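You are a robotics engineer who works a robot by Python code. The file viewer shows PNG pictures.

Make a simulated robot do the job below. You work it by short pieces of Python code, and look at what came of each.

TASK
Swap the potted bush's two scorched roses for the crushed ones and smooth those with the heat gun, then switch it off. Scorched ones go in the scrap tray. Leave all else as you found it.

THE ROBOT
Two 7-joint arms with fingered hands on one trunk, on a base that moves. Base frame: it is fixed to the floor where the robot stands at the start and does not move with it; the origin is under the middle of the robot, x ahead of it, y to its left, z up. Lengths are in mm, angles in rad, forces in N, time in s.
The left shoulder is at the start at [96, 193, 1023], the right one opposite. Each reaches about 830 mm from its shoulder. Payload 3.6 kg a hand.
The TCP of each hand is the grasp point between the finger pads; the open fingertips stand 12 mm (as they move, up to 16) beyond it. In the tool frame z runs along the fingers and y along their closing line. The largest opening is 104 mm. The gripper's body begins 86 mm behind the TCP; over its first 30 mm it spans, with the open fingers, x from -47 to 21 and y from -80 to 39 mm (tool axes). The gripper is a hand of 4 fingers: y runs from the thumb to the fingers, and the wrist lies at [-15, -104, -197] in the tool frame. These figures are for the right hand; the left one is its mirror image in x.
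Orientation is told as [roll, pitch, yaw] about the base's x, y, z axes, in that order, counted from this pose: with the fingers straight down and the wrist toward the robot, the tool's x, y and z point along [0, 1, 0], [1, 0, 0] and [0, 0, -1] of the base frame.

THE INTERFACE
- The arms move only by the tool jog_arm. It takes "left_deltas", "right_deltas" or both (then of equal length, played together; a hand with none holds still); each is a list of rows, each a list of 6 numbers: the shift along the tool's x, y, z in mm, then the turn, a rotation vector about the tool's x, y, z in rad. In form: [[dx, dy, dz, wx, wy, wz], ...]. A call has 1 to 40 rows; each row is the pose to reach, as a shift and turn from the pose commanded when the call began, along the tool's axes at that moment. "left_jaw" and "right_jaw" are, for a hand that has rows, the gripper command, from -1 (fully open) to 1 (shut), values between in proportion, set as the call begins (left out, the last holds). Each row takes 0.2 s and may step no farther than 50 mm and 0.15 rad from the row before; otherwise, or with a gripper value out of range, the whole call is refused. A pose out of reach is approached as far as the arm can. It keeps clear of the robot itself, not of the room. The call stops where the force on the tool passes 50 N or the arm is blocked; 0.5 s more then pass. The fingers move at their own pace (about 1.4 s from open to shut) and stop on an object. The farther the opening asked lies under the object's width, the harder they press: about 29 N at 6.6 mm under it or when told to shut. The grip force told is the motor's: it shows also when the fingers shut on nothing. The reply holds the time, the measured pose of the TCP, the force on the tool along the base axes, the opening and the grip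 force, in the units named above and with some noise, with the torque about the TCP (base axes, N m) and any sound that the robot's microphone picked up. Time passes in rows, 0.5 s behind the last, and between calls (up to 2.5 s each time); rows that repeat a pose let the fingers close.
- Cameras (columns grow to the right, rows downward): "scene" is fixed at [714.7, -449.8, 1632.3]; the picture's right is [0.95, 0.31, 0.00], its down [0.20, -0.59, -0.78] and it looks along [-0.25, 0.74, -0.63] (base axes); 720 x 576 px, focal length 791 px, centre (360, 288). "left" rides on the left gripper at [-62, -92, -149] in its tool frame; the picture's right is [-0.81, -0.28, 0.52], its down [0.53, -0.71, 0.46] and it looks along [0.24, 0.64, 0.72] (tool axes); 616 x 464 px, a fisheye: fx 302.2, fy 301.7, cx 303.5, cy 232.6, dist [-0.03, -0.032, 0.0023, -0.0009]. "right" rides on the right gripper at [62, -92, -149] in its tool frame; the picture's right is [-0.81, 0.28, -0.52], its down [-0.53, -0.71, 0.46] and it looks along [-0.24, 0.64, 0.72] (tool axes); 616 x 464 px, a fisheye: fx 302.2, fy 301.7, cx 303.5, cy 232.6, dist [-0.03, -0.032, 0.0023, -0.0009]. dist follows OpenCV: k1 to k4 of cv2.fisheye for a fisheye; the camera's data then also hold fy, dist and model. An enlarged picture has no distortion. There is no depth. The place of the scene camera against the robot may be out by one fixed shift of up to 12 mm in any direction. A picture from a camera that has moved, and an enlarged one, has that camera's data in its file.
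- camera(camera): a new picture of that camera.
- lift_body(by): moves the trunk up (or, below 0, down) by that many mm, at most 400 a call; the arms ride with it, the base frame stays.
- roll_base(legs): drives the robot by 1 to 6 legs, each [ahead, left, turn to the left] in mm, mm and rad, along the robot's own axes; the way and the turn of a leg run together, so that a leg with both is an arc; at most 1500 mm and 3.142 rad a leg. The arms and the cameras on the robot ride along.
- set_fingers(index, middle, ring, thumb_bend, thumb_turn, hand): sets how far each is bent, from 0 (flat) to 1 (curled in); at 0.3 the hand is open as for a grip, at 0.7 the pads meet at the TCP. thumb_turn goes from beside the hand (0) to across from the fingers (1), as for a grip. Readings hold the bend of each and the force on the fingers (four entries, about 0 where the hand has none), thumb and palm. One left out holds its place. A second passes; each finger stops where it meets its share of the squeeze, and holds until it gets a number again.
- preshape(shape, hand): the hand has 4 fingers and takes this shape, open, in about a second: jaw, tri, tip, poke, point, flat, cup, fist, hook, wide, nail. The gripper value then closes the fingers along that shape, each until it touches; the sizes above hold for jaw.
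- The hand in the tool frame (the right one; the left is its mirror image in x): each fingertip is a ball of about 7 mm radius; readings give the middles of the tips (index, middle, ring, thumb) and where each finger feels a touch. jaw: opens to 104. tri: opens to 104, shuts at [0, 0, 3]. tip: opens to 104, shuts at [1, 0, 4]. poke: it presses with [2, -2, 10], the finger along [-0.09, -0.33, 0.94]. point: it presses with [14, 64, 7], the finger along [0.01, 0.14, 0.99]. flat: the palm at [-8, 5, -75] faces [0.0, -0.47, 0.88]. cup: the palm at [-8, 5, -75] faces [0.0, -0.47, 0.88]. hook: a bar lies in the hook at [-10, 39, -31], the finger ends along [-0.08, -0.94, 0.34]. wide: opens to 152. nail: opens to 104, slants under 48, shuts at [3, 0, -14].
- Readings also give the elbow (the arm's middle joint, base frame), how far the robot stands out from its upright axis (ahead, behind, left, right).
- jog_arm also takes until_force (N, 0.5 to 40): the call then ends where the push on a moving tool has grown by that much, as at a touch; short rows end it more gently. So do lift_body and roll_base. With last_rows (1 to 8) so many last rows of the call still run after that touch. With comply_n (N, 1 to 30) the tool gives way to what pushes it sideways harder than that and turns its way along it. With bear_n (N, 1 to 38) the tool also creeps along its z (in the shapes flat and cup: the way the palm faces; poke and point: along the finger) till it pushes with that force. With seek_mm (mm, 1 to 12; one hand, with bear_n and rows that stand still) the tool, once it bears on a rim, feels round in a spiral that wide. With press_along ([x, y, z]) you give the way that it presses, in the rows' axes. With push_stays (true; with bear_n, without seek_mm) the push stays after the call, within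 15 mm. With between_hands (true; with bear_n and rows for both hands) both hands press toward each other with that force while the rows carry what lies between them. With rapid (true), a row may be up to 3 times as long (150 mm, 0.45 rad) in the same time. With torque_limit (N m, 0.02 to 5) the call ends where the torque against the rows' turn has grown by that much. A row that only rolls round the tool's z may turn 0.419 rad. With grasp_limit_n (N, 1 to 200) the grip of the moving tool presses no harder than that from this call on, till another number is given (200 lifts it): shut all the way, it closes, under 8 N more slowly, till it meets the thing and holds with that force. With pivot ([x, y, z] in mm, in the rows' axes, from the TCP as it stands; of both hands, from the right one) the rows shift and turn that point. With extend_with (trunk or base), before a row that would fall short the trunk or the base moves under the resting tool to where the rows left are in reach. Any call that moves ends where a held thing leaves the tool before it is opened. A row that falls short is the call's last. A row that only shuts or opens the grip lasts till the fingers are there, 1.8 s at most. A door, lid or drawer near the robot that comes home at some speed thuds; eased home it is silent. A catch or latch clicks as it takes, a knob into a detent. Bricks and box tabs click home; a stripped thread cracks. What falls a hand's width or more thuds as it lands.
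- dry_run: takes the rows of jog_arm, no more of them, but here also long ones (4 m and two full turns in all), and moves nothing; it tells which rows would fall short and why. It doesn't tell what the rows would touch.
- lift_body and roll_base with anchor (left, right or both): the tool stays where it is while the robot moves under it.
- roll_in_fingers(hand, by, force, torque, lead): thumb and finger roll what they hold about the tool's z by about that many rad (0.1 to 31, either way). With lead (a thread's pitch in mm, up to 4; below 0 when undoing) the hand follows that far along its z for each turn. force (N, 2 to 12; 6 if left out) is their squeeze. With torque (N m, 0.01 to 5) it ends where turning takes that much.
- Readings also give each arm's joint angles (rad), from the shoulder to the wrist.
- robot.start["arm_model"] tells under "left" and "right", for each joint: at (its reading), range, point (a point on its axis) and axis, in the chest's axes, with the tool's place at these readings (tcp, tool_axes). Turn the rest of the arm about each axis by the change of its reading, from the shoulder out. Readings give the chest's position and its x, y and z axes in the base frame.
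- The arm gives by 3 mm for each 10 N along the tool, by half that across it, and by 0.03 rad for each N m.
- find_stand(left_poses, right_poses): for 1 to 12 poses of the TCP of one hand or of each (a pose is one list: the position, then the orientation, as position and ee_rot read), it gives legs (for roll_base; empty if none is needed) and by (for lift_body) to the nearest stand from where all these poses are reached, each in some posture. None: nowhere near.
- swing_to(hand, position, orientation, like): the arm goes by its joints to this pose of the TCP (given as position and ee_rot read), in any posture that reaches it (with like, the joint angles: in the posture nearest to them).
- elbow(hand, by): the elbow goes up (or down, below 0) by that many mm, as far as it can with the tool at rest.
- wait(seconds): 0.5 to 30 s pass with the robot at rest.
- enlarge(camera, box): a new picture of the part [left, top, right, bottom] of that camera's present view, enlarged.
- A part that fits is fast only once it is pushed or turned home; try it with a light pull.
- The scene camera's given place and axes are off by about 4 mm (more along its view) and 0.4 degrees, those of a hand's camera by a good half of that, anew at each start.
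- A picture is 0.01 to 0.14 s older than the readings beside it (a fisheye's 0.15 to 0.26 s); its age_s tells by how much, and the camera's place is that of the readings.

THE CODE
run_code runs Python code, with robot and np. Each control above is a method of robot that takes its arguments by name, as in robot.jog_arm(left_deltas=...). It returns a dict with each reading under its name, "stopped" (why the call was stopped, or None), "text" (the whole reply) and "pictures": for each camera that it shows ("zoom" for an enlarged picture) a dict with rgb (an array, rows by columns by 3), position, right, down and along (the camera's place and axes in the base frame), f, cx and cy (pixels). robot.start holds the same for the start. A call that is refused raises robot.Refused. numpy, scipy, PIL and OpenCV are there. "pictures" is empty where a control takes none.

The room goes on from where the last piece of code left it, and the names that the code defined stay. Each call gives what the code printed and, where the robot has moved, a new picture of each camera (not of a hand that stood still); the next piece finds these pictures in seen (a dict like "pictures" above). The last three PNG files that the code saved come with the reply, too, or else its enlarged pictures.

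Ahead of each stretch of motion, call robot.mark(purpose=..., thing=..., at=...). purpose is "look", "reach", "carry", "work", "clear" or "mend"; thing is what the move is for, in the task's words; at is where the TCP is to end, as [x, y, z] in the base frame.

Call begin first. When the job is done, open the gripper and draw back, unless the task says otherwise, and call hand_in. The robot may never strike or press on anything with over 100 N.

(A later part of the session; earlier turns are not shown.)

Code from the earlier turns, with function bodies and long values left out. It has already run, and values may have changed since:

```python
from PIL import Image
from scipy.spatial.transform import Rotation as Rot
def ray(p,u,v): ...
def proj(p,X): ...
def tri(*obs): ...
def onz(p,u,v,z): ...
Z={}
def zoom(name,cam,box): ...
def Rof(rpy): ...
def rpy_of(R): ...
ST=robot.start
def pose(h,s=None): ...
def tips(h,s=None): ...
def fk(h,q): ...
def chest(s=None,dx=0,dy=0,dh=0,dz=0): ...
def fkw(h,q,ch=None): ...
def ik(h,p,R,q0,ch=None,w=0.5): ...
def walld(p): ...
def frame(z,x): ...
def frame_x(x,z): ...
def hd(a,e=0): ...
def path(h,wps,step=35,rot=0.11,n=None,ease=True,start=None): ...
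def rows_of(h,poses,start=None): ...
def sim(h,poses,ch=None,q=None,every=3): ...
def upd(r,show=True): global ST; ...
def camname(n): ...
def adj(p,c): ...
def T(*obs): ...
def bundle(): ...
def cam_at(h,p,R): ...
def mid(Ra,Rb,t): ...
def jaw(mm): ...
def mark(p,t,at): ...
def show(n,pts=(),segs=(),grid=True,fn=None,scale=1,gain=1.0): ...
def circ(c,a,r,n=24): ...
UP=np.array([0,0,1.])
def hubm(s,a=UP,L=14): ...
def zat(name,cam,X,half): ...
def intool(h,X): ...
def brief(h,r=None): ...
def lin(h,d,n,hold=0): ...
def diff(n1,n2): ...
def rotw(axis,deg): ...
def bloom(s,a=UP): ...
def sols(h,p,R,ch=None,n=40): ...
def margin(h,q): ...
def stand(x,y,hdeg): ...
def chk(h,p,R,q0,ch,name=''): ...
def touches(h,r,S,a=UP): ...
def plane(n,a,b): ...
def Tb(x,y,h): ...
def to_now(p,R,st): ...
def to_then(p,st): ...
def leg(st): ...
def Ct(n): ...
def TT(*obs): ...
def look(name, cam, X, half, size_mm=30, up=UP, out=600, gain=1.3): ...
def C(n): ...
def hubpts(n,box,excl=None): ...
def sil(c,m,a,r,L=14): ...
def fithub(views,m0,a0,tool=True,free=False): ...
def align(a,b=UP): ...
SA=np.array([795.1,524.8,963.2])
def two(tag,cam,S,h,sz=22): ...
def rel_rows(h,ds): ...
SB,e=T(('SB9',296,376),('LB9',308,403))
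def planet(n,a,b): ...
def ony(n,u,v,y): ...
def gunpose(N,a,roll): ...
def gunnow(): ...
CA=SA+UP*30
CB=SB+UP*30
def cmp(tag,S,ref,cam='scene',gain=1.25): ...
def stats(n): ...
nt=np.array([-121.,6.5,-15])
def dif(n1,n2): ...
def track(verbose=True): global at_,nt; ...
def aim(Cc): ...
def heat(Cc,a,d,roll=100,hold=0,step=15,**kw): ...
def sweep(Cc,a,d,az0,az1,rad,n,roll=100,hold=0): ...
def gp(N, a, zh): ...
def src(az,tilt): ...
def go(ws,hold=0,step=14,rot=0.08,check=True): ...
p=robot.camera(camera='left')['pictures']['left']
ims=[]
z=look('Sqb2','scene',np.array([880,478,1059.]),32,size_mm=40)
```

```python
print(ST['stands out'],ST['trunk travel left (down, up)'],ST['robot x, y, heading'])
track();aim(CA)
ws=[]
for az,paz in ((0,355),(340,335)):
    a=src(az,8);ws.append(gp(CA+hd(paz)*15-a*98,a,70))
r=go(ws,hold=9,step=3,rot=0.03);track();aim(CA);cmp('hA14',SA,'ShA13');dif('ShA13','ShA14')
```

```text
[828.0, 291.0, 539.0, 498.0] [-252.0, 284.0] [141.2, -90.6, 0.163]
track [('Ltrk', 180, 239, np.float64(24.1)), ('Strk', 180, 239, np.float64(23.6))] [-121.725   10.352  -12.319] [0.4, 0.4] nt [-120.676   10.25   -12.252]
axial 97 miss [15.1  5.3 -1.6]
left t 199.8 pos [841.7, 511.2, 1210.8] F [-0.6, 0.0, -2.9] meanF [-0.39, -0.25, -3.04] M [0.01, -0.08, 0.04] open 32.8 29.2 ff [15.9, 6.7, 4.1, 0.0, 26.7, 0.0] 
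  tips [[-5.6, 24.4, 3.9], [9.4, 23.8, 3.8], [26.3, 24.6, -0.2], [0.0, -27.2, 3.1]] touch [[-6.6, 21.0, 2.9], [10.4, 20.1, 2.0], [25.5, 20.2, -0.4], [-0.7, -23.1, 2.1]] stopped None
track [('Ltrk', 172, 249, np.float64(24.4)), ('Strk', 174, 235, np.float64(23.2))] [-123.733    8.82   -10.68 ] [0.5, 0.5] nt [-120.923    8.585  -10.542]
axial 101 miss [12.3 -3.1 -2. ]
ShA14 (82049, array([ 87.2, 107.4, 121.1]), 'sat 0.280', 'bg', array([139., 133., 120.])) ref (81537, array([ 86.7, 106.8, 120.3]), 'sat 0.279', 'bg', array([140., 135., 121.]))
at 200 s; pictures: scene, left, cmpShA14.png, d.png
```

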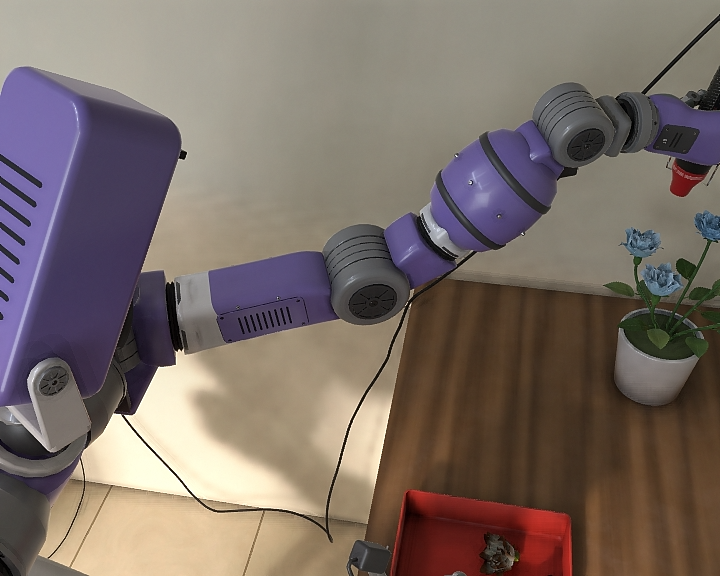

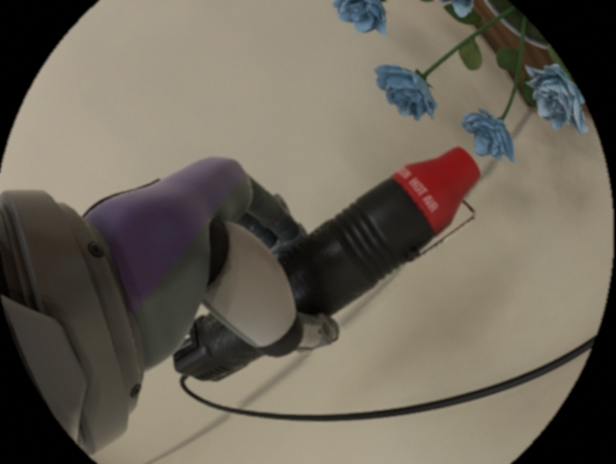

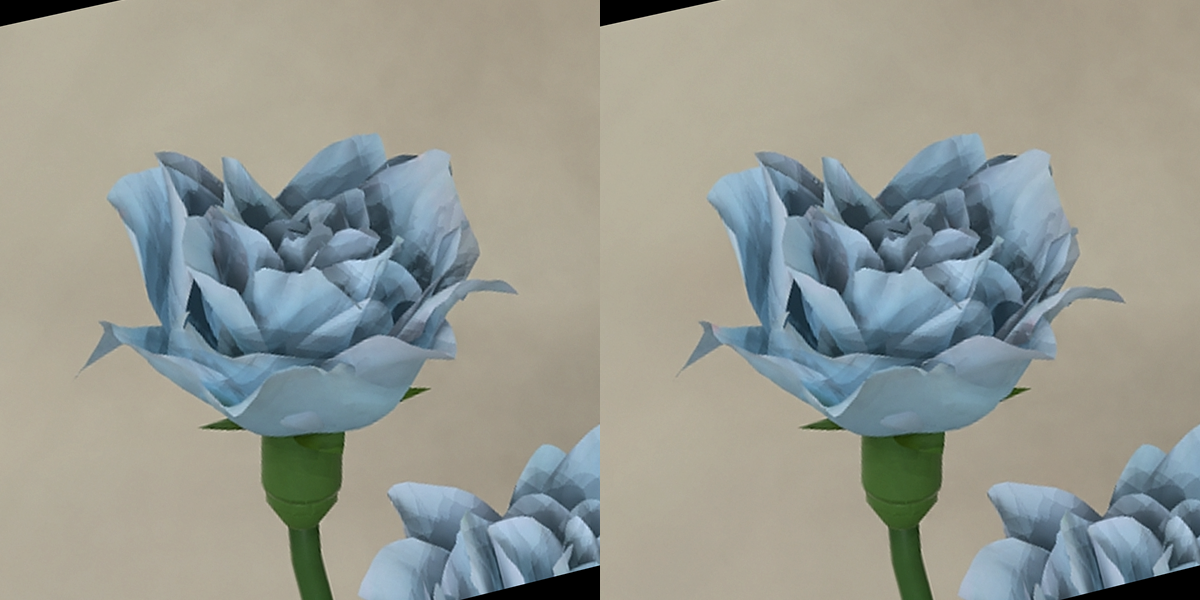

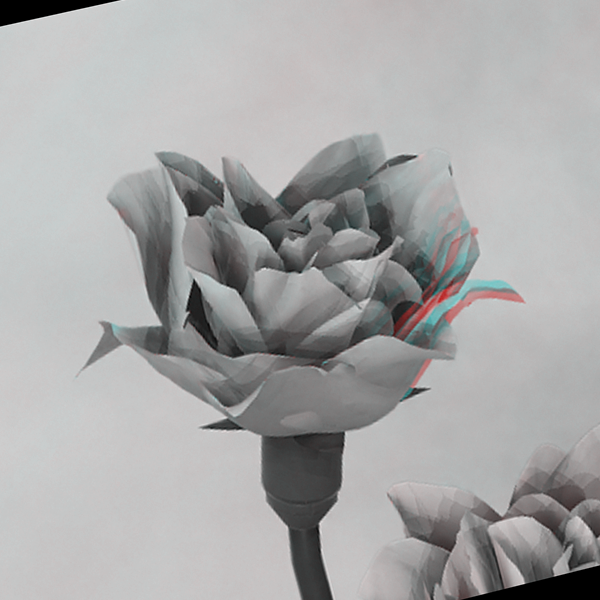

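```python
a=src(350,8);r=go([gp(CA+hd(345)*16-a*95,a,70)],hold=6,step=3,rot=0.03);track();aim(CA);cmp('hA15',SA,'ShA14');dif('ShA14','ShA15')
for az,t in ((64,10),(64,15),(64,20),(100,20),(136,20),(136,28),(208,28),(280,25),(350,15)):
    a=src(az,t);w=gp(CA+hd(az)*12-a*100,a,70);chk('left',*w,ST['left_joint angles'],chest(),'%d/%d'%(az,t))
```

```text
left t 201.9 pos [842.1, 517.9, 1207.4] F [-0.3, 0.4, -2.8] meanF [0.18, -0.24, -2.97] M [-0.03, -0.06, 0.04] open 32.7 28.7 ff [16.0, 7.1, 3.9, 0.1, 27.2, 0.0] 
  tips [[-5.6, 24.4, 3.9], [11.3, 23.9, 3.1], [28.2, 23.4, 0.6], [0.0, -27.2, 3.1]] touch [[-5.3, 21.8, 2.6], [11.3, 19.6, 1.8], [26.5, 19.1, -1.3], [-0.3, -22.2, 1.2]] stopped None
track [('Ltrk', 190, 243, np.float64(24.1)), ('Strk', 189, 238, np.float64(23.4))] [-122.226   11.159  -11.335] [0.5, 0.5] nt [-120.66    10.997  -11.248]
axial 97 miss [18.4 -8.2 -2.3]
ShA15 (82034, array([ 87. , 107.1, 120.7]), 'sat 0.279', 'bg', array([139., 134., 120.])) ref (82049, array([ 87.2, 107.4, 121.1]), 'sat 0.280', 'bg', array([139., 133., 120.]))
   64/10 left e0.0 m0.34 [ 2.46  0.42 -0.07  0.38  0.02 -0.77 -1.64] el [ 450.  283. 1122.] wr [ 659.  428. 1261.] wall [345. 230.]
   64/15 left e17.8 m0.16 [ 2.55  0.46 -0.35  0.19  0.28 -0.69 -1.62] el [ 438.  284. 1146.] wr [ 655.  440. 1258.] wall [342. 217.]
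   64/20 left e37.2 m0.16 [ 2.55  0.48 -0.38  0.19  0.35 -0.7  -1.62] el [ 436.  290. 1142.] wr [ 651.  451. 1251.] wall [337. 206.]
   100/20 left e0.0 m0.51 [ 2.37  0.52  0.07  0.54  0.16 -0.85 -1.63] el [ 437.  312. 1096.] wr [ 612.  480. 1254.] wall [314. 172.]
   136/20 left e0.0 m0.91 [ 1.95  0.51  0.22  1.24  0.19 -0.96 -1.53] el [442. 315. 981.] wr [ 564.  445. 1209.] wall [312. 200.]
   136/28 left e0.0 m0.92 [ 1.89  0.52  0.33  1.28  0.26 -0.94 -1.52] el [435. 319. 967.] wr [ 541.  468. 1191.] wall [308. 174.]
   208/28 left e0.0 m0.69 [ 1.51  0.29  0.23  1.82 -0.18 -0.69 -1.51] el [430. 250. 854.] wr [ 556.  322. 1104.] wall [375. 321.]
   280/25 left e0.0 m0.83 [ 1.82  0.43 -0.23  1.43 -0.09 -0.94 -1.67] el [456. 283. 942.] wr [ 645.  285. 1161.] wall [346. 370.]
   350/15 left e5.9 m0.16 [ 2.52  0.31 -0.38  0.19  0.04 -0.69 -1.63] el [ 465.  244. 1142.] wr [ 705.  362. 1251.] wall [386. 302.]
at 202 s; pictures: scene, left, cmpShA15.png, d.png
```

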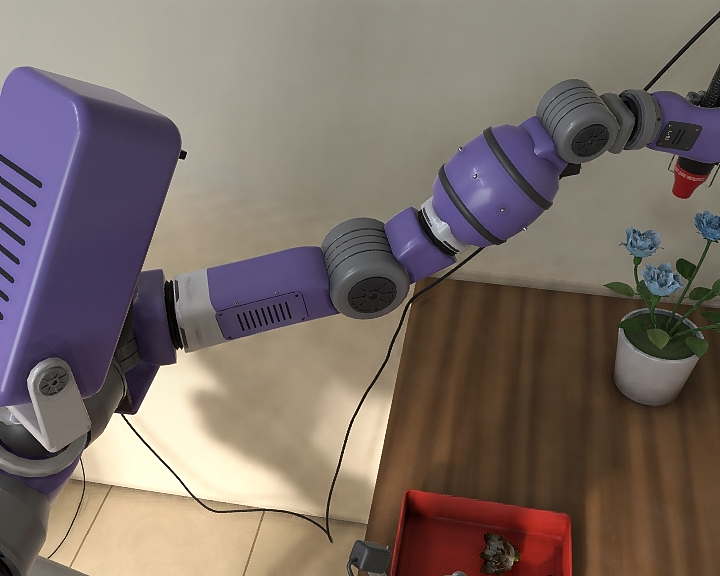

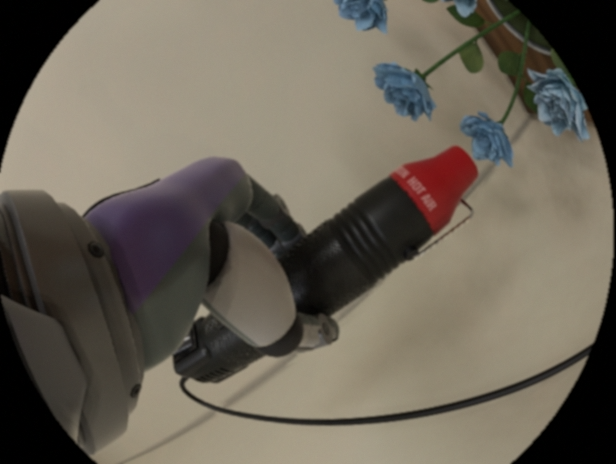

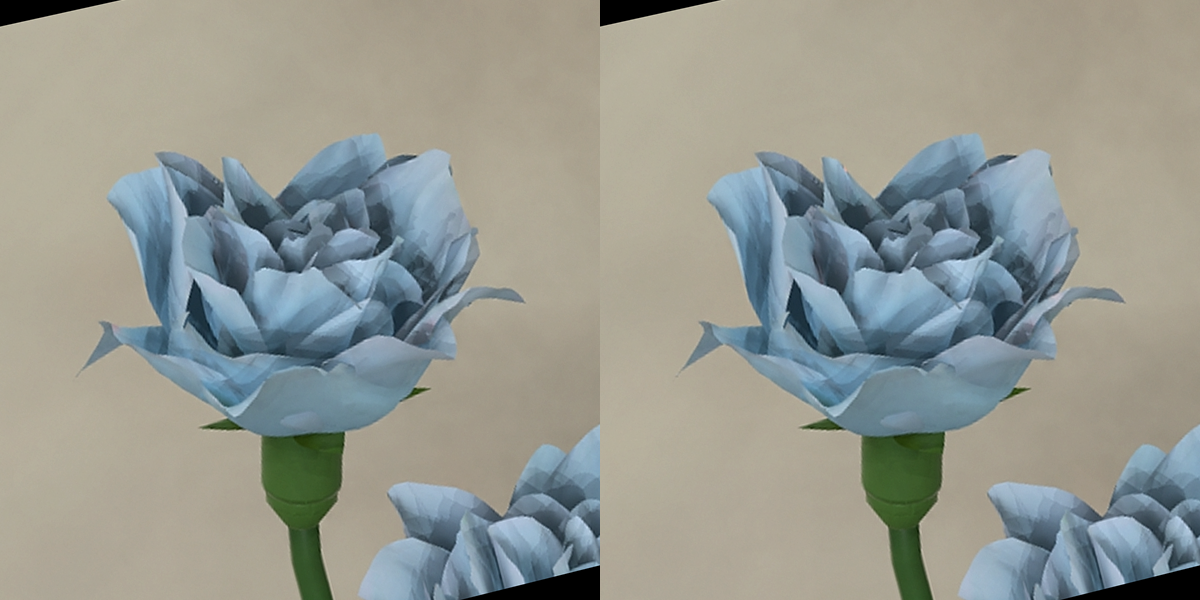

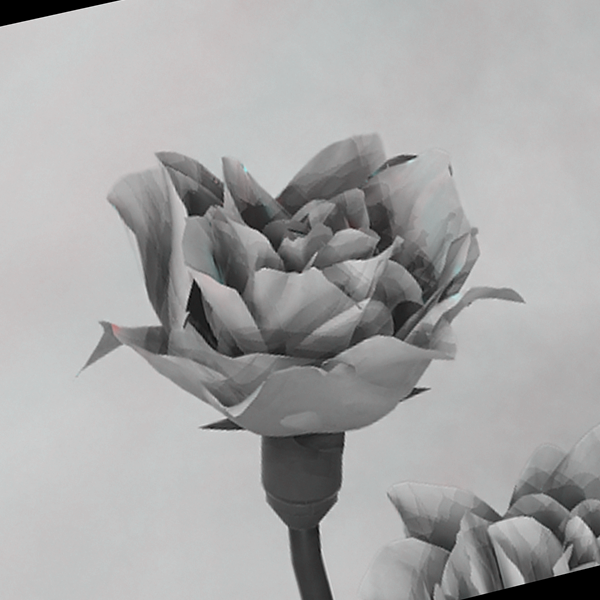

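```python
look('RhA15','right',SA+UP*30,22,size_mm=40)
ws=[gp(CA+hd(az)*16-src(az,t)*94,src(az,t),70) for az,t in ((20,9),(45,9),(60,10))]
r=go(ws,hold=14,step=4,rot=0.03);track();aim(CA);cmp('hA16',SA,'ShA15');dif('ShA15','ShA16')
look('RhA16','right',SA+UP*30,22,size_mm=40);d1=np.array(Image.open('d.png'));dif('RhA15','RhA16');Image.fromarray(np.hstack([d1,np.array(Image.open('d.png'))])).save('d.png')
```

```text
left t 208.4 pos [825.2, 575.7, 1204.0] F [-0.5, -0.5, -3.3] meanF [-0.27, -0.06, -2.7] M [-0.04, 0.02, 0.0] open 32.8 29.1 ff [16.6, 6.1, 3.5, 0.1, 26.5, 0.0] 
  tips [[-4.8, 25.7, 3.8], [12.3, 23.9, 4.1], [28.7, 23.8, 0.7], [0.0, -27.2, 3.1]] touch [[-6.3, 21.4, 2.6], [10.8, 20.0, 2.1], [27.6, 19.0, -0.8], [0.7, -23.0, 2.0]] stopped None
track [('Ltrk', 177, 239, np.float64(24.5)), ('Strk', 175, 241, np.float64(23.9))] [-121.557   10.066  -11.729] [0.3, 0.3] nt [-120.736    9.988  -11.681]
axial 96 miss [ 7.  14.6 -2.9]
ShA16 (82059, array([ 86.7, 106.8, 120.2]), 'sat 0.278', 'bg', array([141., 136., 122.])) ref (82034, array([ 87. , 107.1, 120.7]), 'sat 0.279', 'bg', array([139., 134., 120.]))
at 208 s; pictures: scene, left, cmpShA16.png, d.png
```

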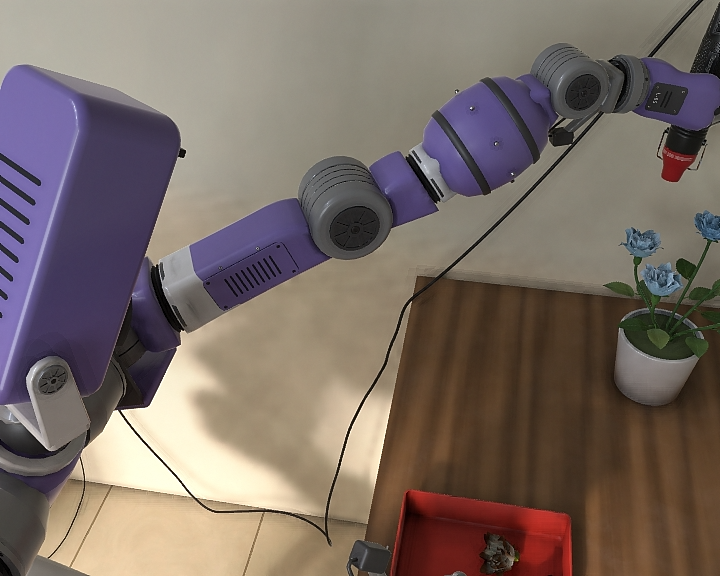

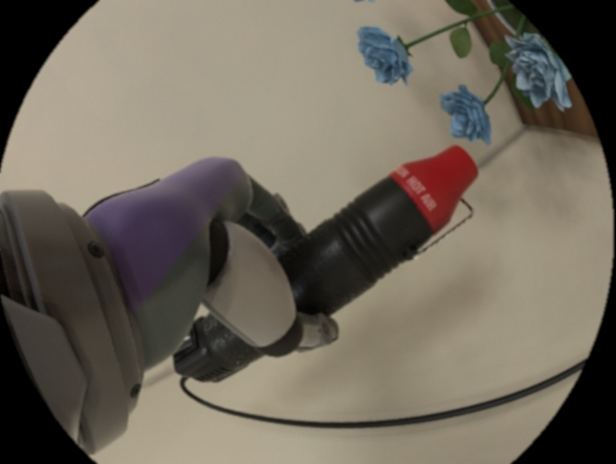

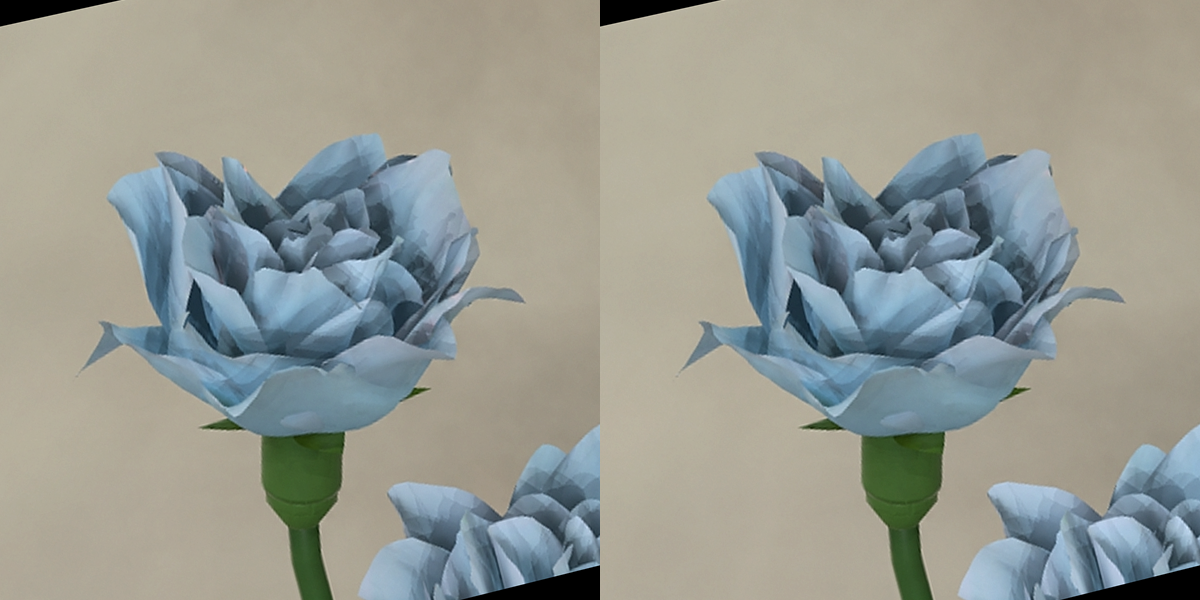

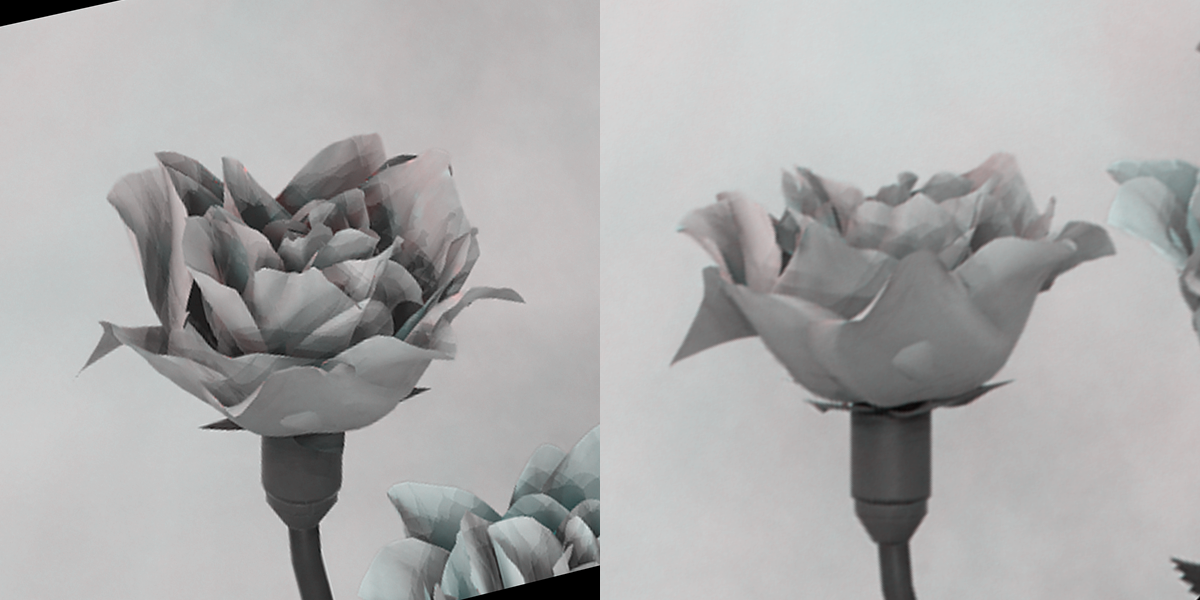

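```python
def ring(Cc,seq,zh=70,rad=15):
    return [gp(Cc+hd(az)*rad-src(az,t)*d,src(az,t),zh) for az,t,d in seq]
def dif2(tag,prev,S):
    cmp(tag,S,'S'+prev);dif('S'+prev,'S'+tag);d1=np.array(Image.open('d.png'))
    look('R'+tag,'right',S+UP*30,22,size_mm=40);dif('R'+prev,'R'+tag);Image.fromarray(np.hstack([d1,np.array(Image.open('d.png'))])).save('d.png')
ws=ring(CA,((85,14,98),(110,18,100),(135,20,102),(150,20,102)))
P=path('left',ws,step=5,rot=0.03);print(len(P))
r=go(ws,hold=8,step=5,rot=0.03);track();aim(CA);dif2('hA17','hA16',SA)
```

```text
29
left t 215.9 pos [718.4, 575.3, 1204.0] F [-0.6, -0.4, -2.8] meanF [-0.23, -0.14, -2.82] M [-0.05, -0.04, 0.03] open 32.8 29.3 ff [16.0, 6.4, 3.7, 0.0, 27.6, 0.0] 
  tips [[-5.4, 24.5, 4.1], [10.6, 23.7, 4.3], [28.7, 23.8, 0.7], [0.0, -27.2, 3.1]] touch [[-6.0, 21.7, 2.9], [10.9, 18.8, 2.6], [26.7, 19.8, -0.4], [0.3, -23.0, 2.3]] stopped None
track [('Ltrk', 176, 239, np.float64(24.0)), ('Strk', 183, 240, np.float64(23.9))] [-122.113   10.09    -9.955] [0.1, 0.1] nt [-120.829    9.968   -9.899]
axial 108 miss [-11.7  10.4  -5.4]
ShA17 (82191, array([ 92.8, 114. , 128.9]), 'sat 0.280', 'bg', array([139., 134., 120.])) ref (82059, array([ 86.7, 106.8, 120.2]), 'sat 0.278', 'bg', array([141., 136., 122.]))
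at 216 s; pictures: scene, left, cmpShA17.png, d.png
```

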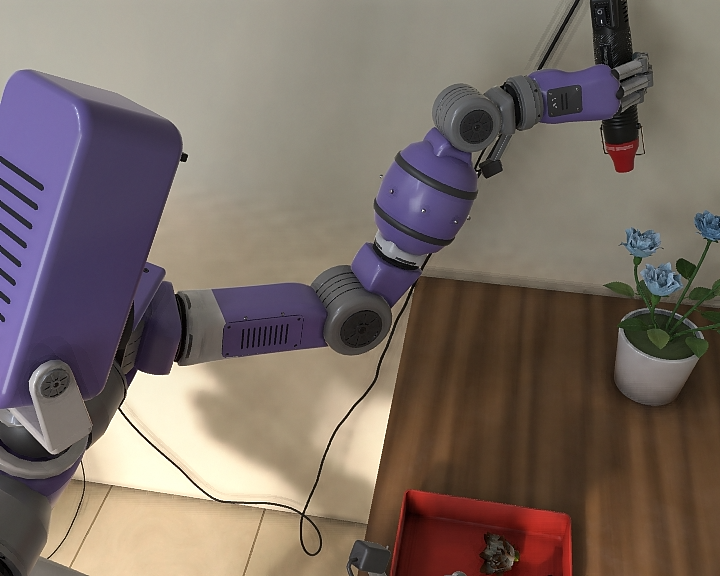

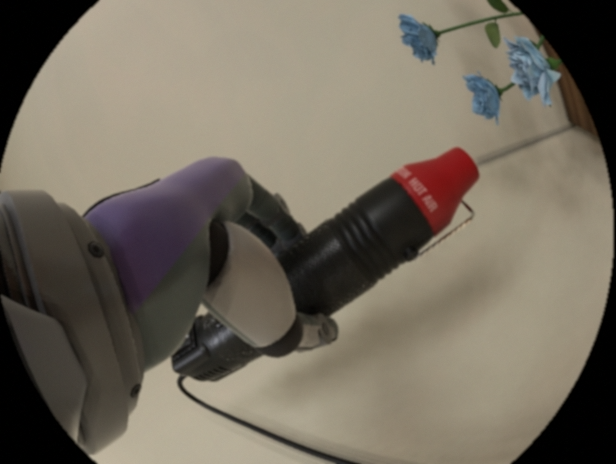

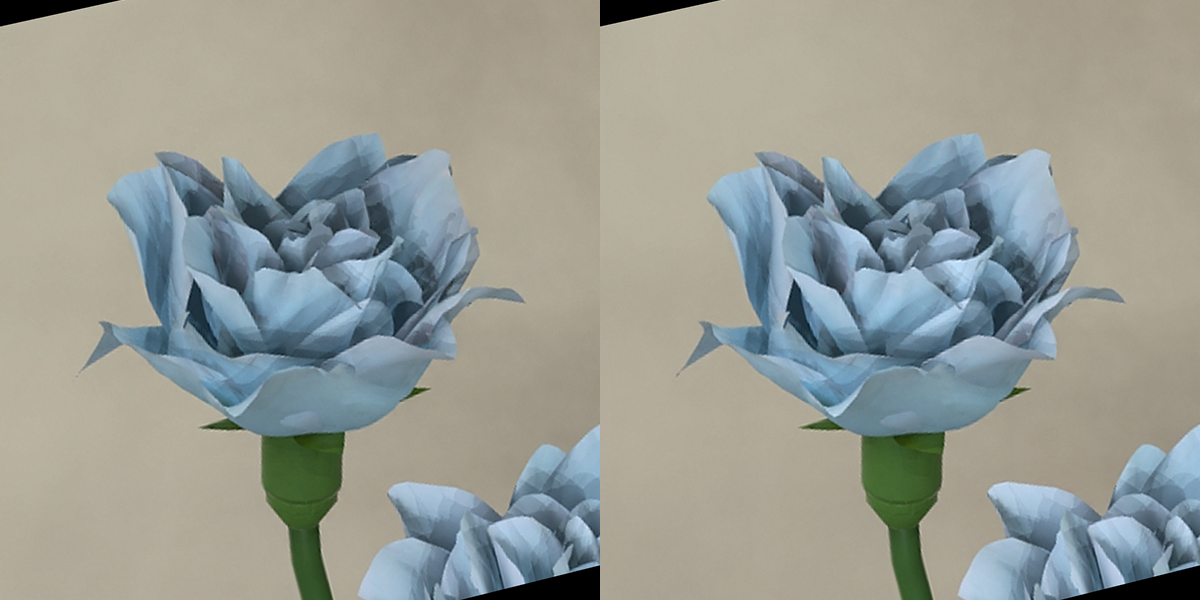

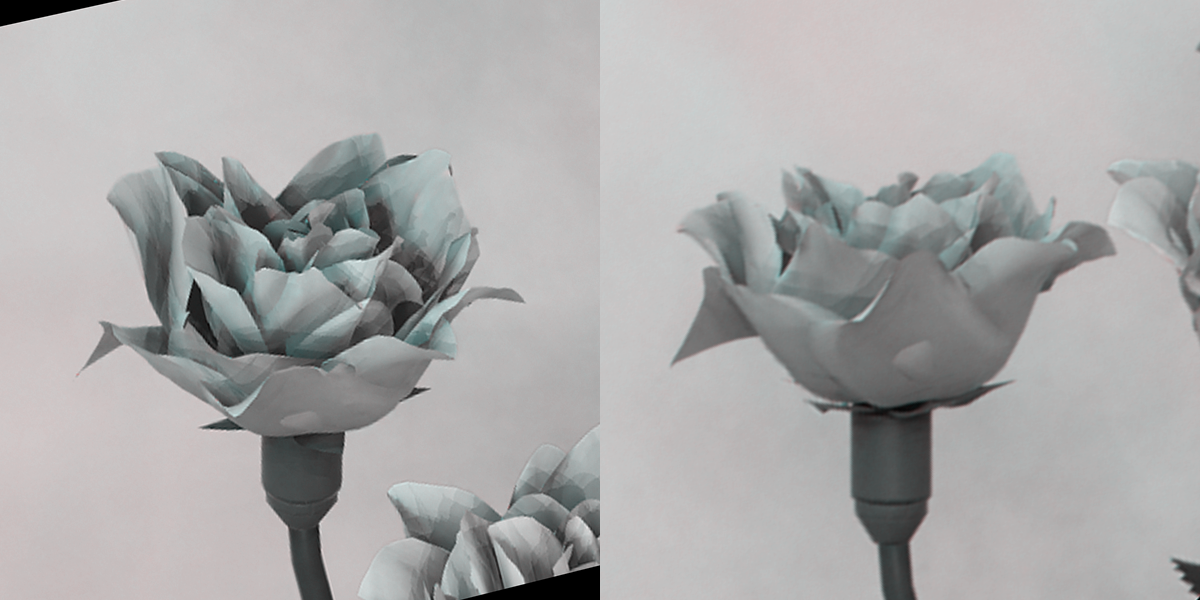

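```python
ws=ring(CA,((180,19,100),(210,18,98),(235,17,97),(260,17,97),(280,17,97)))
P=path('left',ws,step=5.5,rot=0.03);print(len(P))
r=go(ws,hold=8,step=5.5,rot=0.03);track();aim(CA);dif2('hA18','hA17',SA)
```

```text
38
left t 224.0 pos [813.1, 449.3, 1202.6] F [0.3, -0.1, -3.1] meanF [-0.53, 0.03, -3.1] M [0.02, -0.07, 0.03] open 32.9 29.6 ff [16.4, 6.8, 4.0, 0.0, 25.8, 0.1] 
  tips [[-5.3, 24.6, 4.2], [10.6, 23.7, 4.3], [28.7, 23.8, 0.7], [-0.7, -26.8, 2.6]] touch [[-5.9, 21.4, 3.4], [11.3, 20.4, 2.2], [26.3, 20.7, -1.1], [1.4, -24.0, 0.7]] stopped None
track [('Ltrk', 168, 236, np.float64(24.0)), ('Strk', 200, 218, np.float64(9.8))] None None nt [-120.829    9.968   -9.899]
axial 101 miss [  4.2 -14.3  -4.6]
ShA18 (82026, array([ 90.3, 110.8, 125.1]), 'sat 0.278', 'bg', array([140., 134., 120.])) ref (82191, array([ 92.8, 114. , 128.9]), 'sat 0.280', 'bg', array([139., 134., 120.]))
at 224 s; pictures: scene, left, cmpShA18.png, d.png
```

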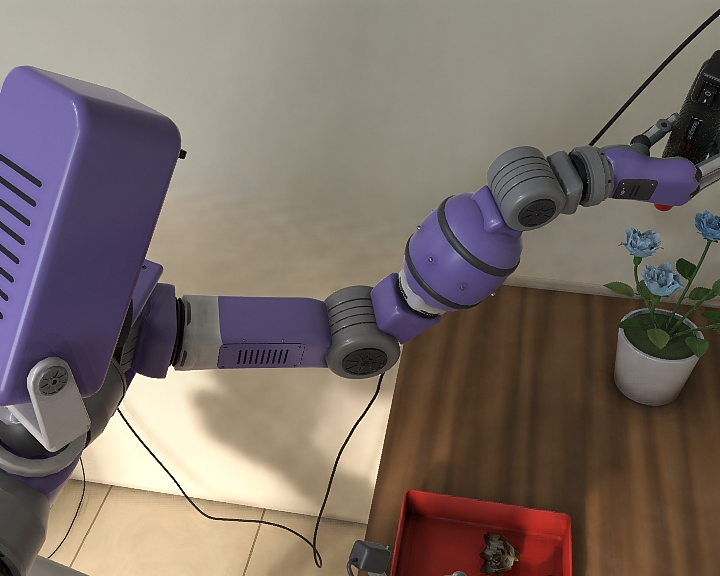

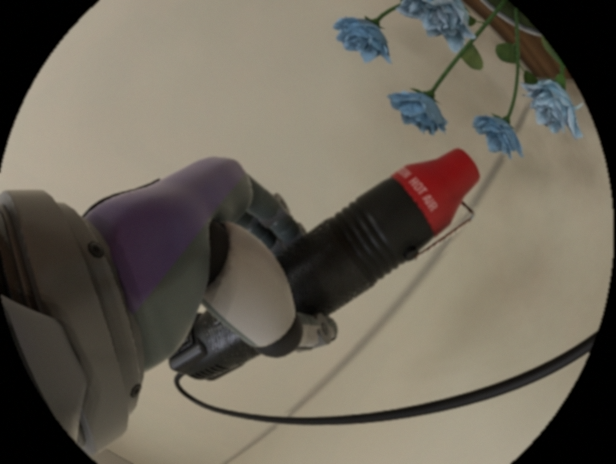

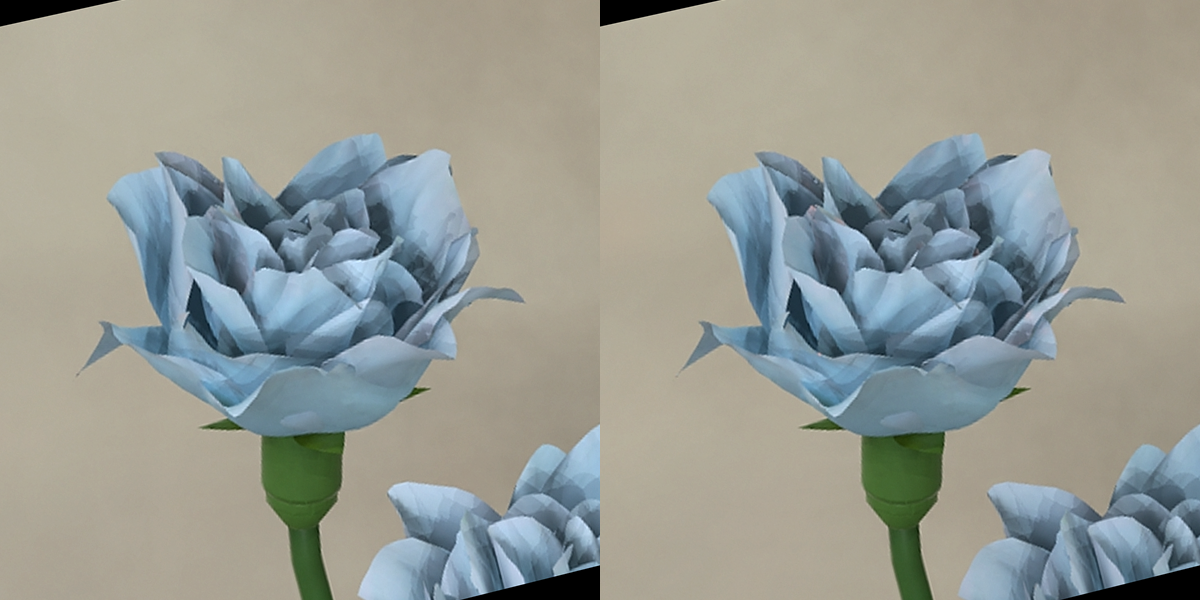

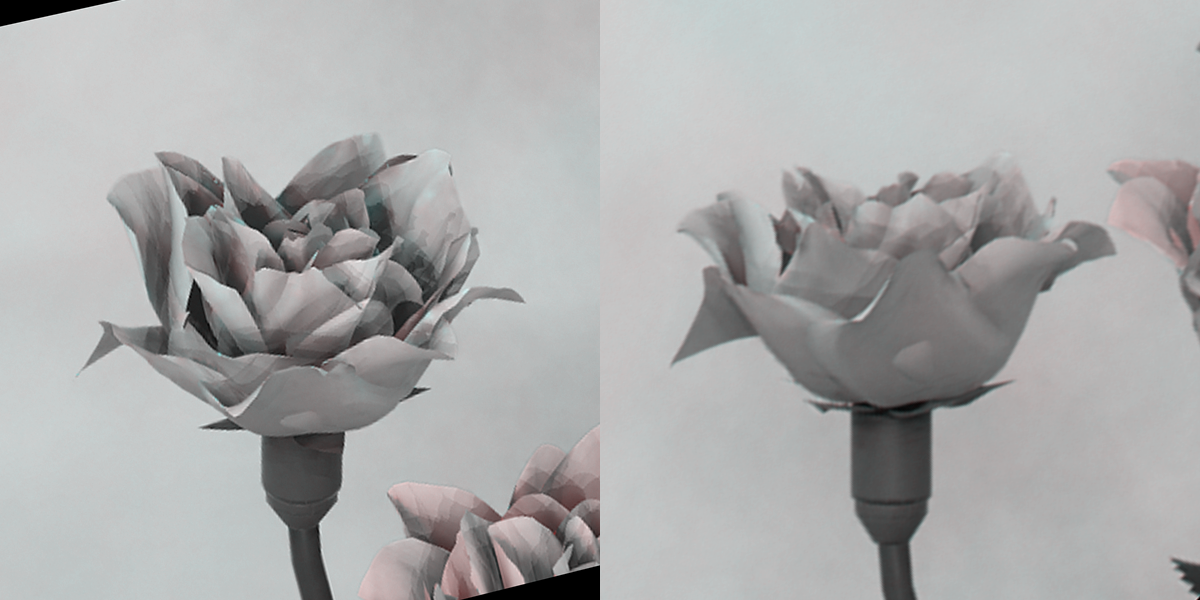

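```python
look('ShB0','scene',SB+UP*30,32,size_mm=40);look('RhB0','right',SB+UP*30,22,size_mm=40)
w0=ring(CA,((295,16,97),))
P=path('left',w0,step=2.2,rot=0.012)
w1=ring(CB,((115,14,102),))
midw=gp((CA+CB)/2+np.array([-12,0,108.]),src(200,6),70)
P2=path('left',[midw]+w1,step=16,rot=0.08,start=P[-1])
print(len(P),len(P2));P=P+P2;P=(P+[P[-1]]*14)[:40]
rows=rows_of('left',P);d=robot.dry_run(left_deltas=rows);print(d['text'][:200])
assert 'every row is in reach' in d['text']
for p_,R_ in P[::3]: print(np.round(p_),np.round(p_+R_@nt))
mark('work','crushed rose',P[-1][0]);r=upd(robot.jog_arm(left_deltas=rows),False);brief('left',r)
track();aim(CB);dif2('hA19','hA18',SA);os_=np.array(Image.open('d.png'));dif2('hB1','hB0',SB);Image.fromarray(np.vstack([os_,np.array(Image.open('d.png'))])).save('d.png')
```

```text
11 8
every row is in reach
left fingertips at the last pose, as now bent (base frame): [[818.0, 483.0, 1222.0], [817.0, 486.0, 1238.0], [815.0, 485.0, 1255.0], [769.0, 500.0, 1223.0]]
[ 814.  450. 1203.] [ 805.  481. 1086.]
[ 819.  453. 1203.] [ 807.  483. 1086.]
[ 824.  457. 1203.] [ 810.  485. 1086.]
[ 829.  460. 1204.] [ 812.  487. 1086.]
[ 806.  464. 1218.] [ 798.  481. 1098.]
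[ 787.  477. 1230.] [ 796.  469. 1109.]
[ 794.  489. 1225.] [ 804.  458. 1107.]
[ 794.  489. 1225.] [ 804.  458. 1107.]
[ 794.  489. 1225.] [ 804.  458. 1107.]
[ 794.  489. 1225.] [ 804.  458. 1107.]
[ 794.  489. 1225.] [ 804.  458. 1107.]
left t 231.1 pos [793.5, 488.4, 1224.6] F [0.3, -0.2, -3.0] meanF [-0.12, 0.09, -2.84] M [0.02, -0.01, 0.05] open 33.0 30.1 ff [16.5, 7.1, 3.0, 0.1, 25.8, 0.1] 
  tips [[-5.3, 24.6, 4.2], [11.3, 23.7, 3.0], [28.7, 23.8, 0.7], [-0.6, -27.0, 2.4]] touch [[-6.1, 20.9, 3.5], [9.4, 20.0, 2.4], [27.2, 18.8, -1.4], [-0.5, -22.8, 0.3]] stopped None
track [('Ltrk', 193, 237, np.float64(24.0)), ('Strk', 192, 246, np.float64(24.2))] [-121.649   13.554  -10.8  ] [0.4, 0.4] nt [-120.414   13.402  -10.737]
axial 106 miss [-1.2  7.8 -2.1]
ShA19 (82143, array([ 88.6, 109.3, 123.2]), 'sat 0.281', 'bg', array([139., 134., 120.])) ref (82026, array([ 90.3, 110.8, 125.1]), 'sat 0.278', 'bg', array([140., 134., 120.]))
ShB1 (80915, array([ 92.5, 112.9, 127.2]), 'sat 0.273', 'bg', array([126., 120., 107.])) ref (80802, array([ 89.8, 110. , 123.9]), 'sat 0.276', 'bg', array([126., 120., 107.]))
at 231 s; pictures: scene, left, cmpShA19.png, cmpShB1.png, d.png
```

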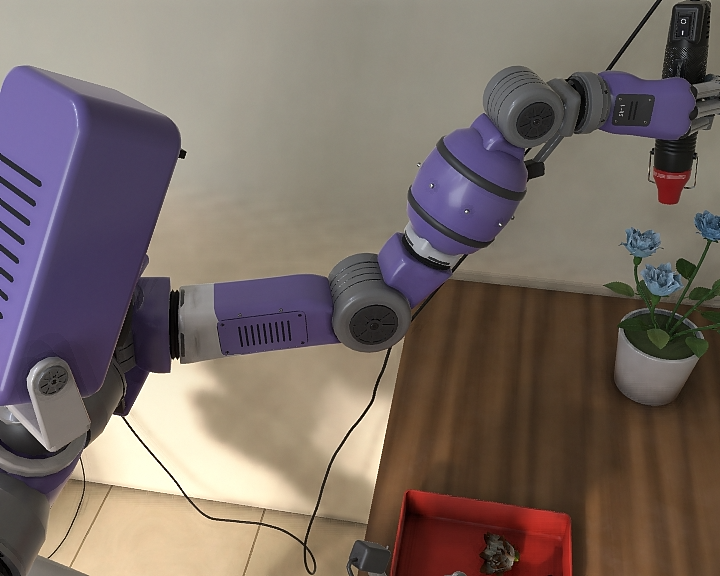

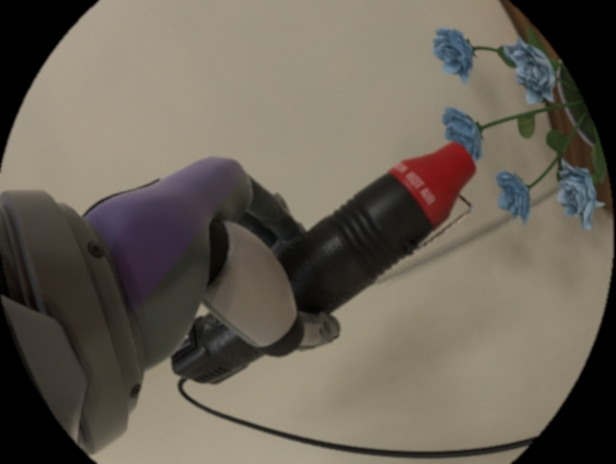

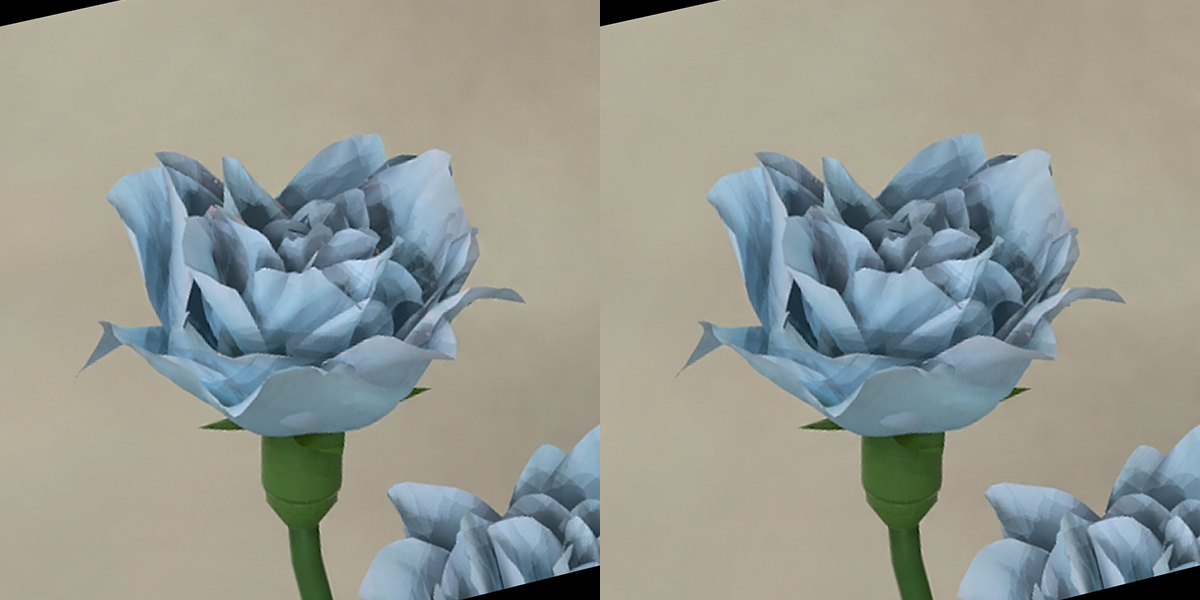

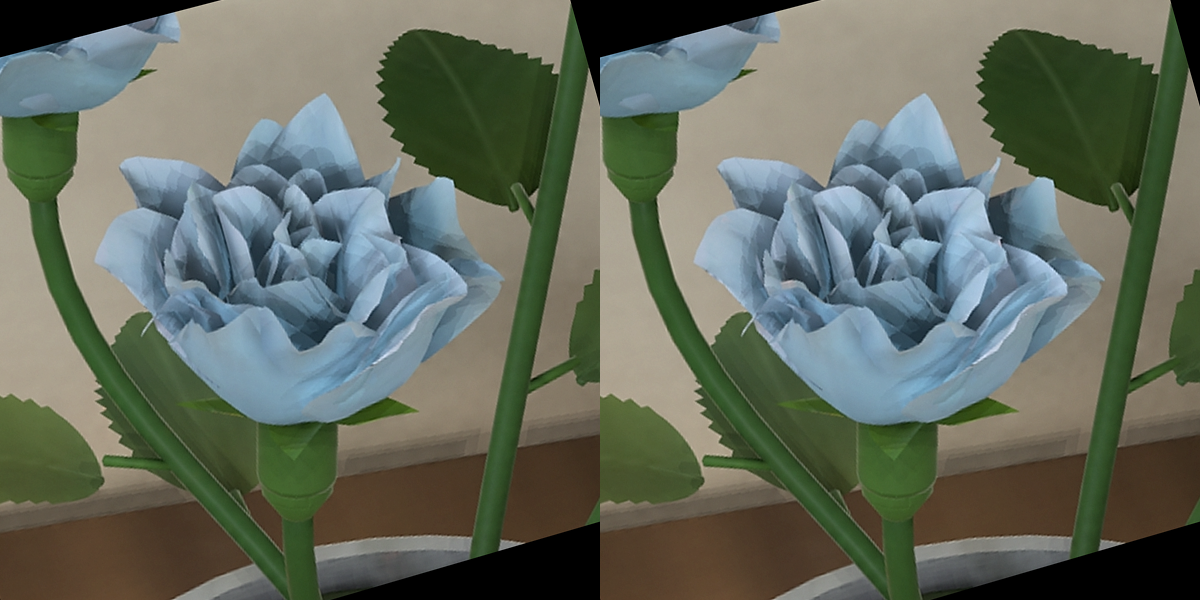

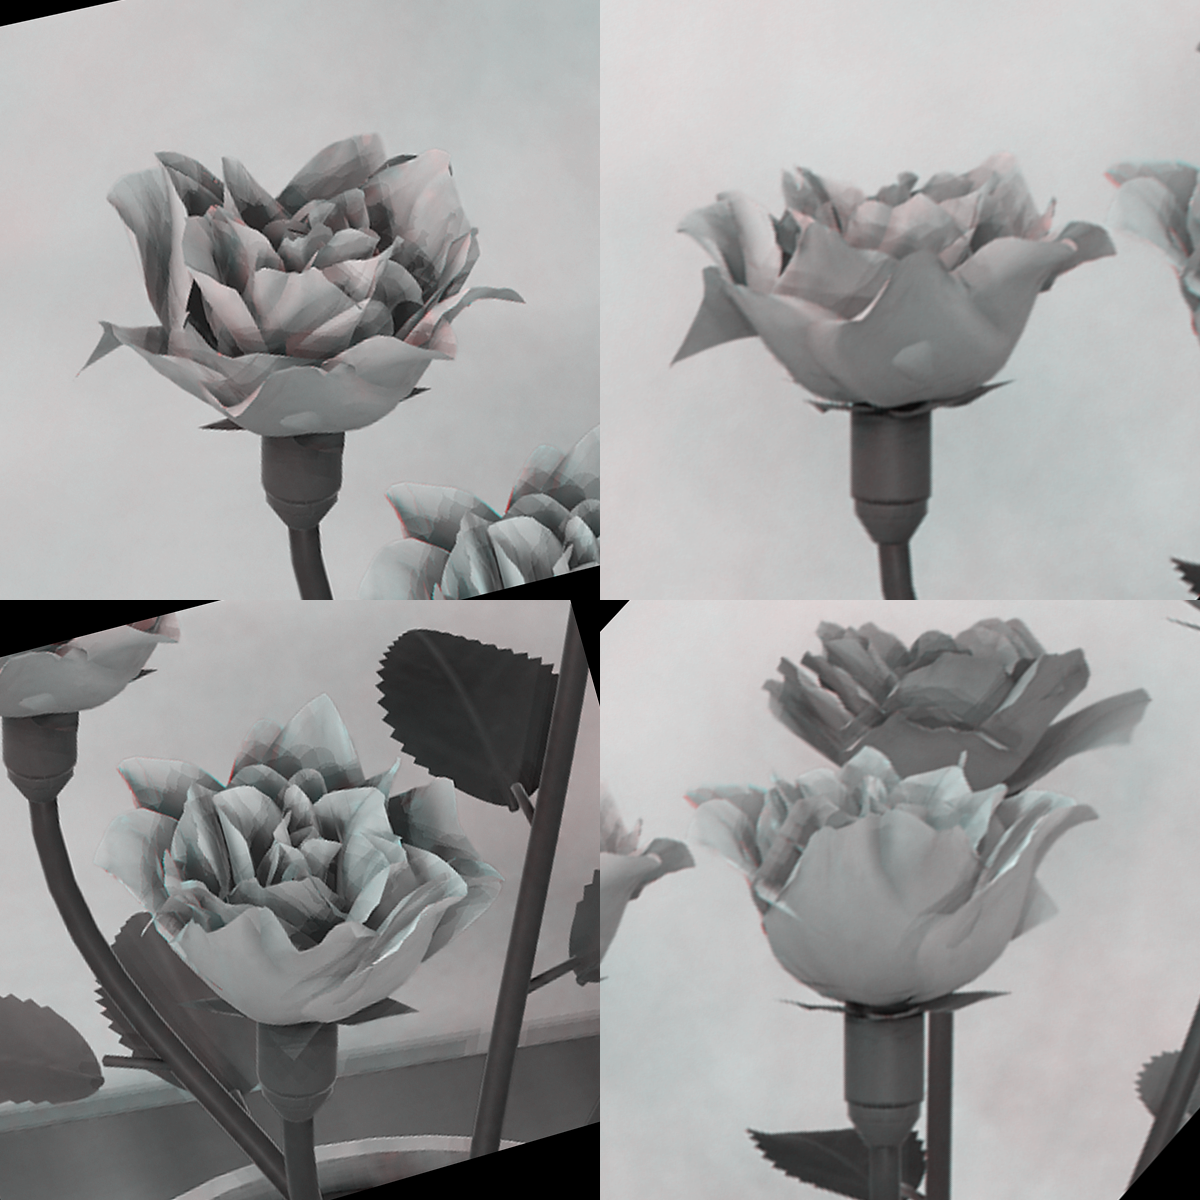

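```python
def arc(Cc,az0,az1,t0,t1,d,n,rad=15,zh=70,lead=3):
    azs=np.linspace(az0,az1,n);ts=np.linspace(t0,t1,n)
    P=[gp(Cc+hd(az)*rad-src(az,t)*d,src(az,t),zh) for az,t in zip(azs,ts)]
    # blend from the present pose onto the arc
    p0,R0_=pose('left');dp=p0-P[0][0];dr=Rot.from_matrix(R0_@P[0][1].T).as_rotvec()
    for i in range(min(lead,n)):
        s=1-(i+1)/(lead+1);P[i]=(P[i][0]+dp*s,Rot.from_rotvec(dr*s).as_matrix()@P[i][1])
    rows=rows_of('left',P);d_=robot.dry_run(left_deltas=rows)
    if 'every row is in reach' not in d_['text']: print(d_['text']);raise RuntimeError('reach')
    mark('work','crushed rose',P[-1][0]);r=upd(robot.jog_arm(left_deltas=rows),False);brief('left',r);return r
r=arc(CB,115,150,15,16,97,28,lead=5);track();aim(CB);dif2('hB2','hB1',SB)
```

```text
left t 237.0 pos [758.3, 465.3, 1218.5] F [0.6, -0.9, -2.5] meanF None M [0.02, -0.05, 0.04] open 32.9 29.0 ff [15.7, 6.8, 3.9, 0.0, 25.6, 0.1] 
  tips [[-5.2, 24.8, 3.6], [11.3, 23.7, 3.0], [26.6, 24.1, 1.4], [-0.5, -26.2, 2.3]] touch [[-5.7, 19.8, 2.5], [10.7, 20.0, 2.1], [27.4, 18.6, -1.2], [0.1, -23.7, 1.0]] stopped None
track [('Ltrk', 173, 246, np.float64(24.3)), ('Strk', 171, 241, np.float64(23.8))] [-122.61    11.196  -11.093] [0.1, 0.1] nt [-120.674   10.996  -10.991]
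axial 101 miss [-16.1   9.7  -5. ]
ShB2 (84031, array([ 93.1, 113.9, 128.3]), 'sat 0.274', 'bg', array([128., 122., 109.])) ref (80915, array([ 92.5, 112.9, 127.2]), 'sat 0.273', 'bg', array([126., 120., 107.]))
at 237 s; pictures: scene, left, cmpShB2.png, d.png
```

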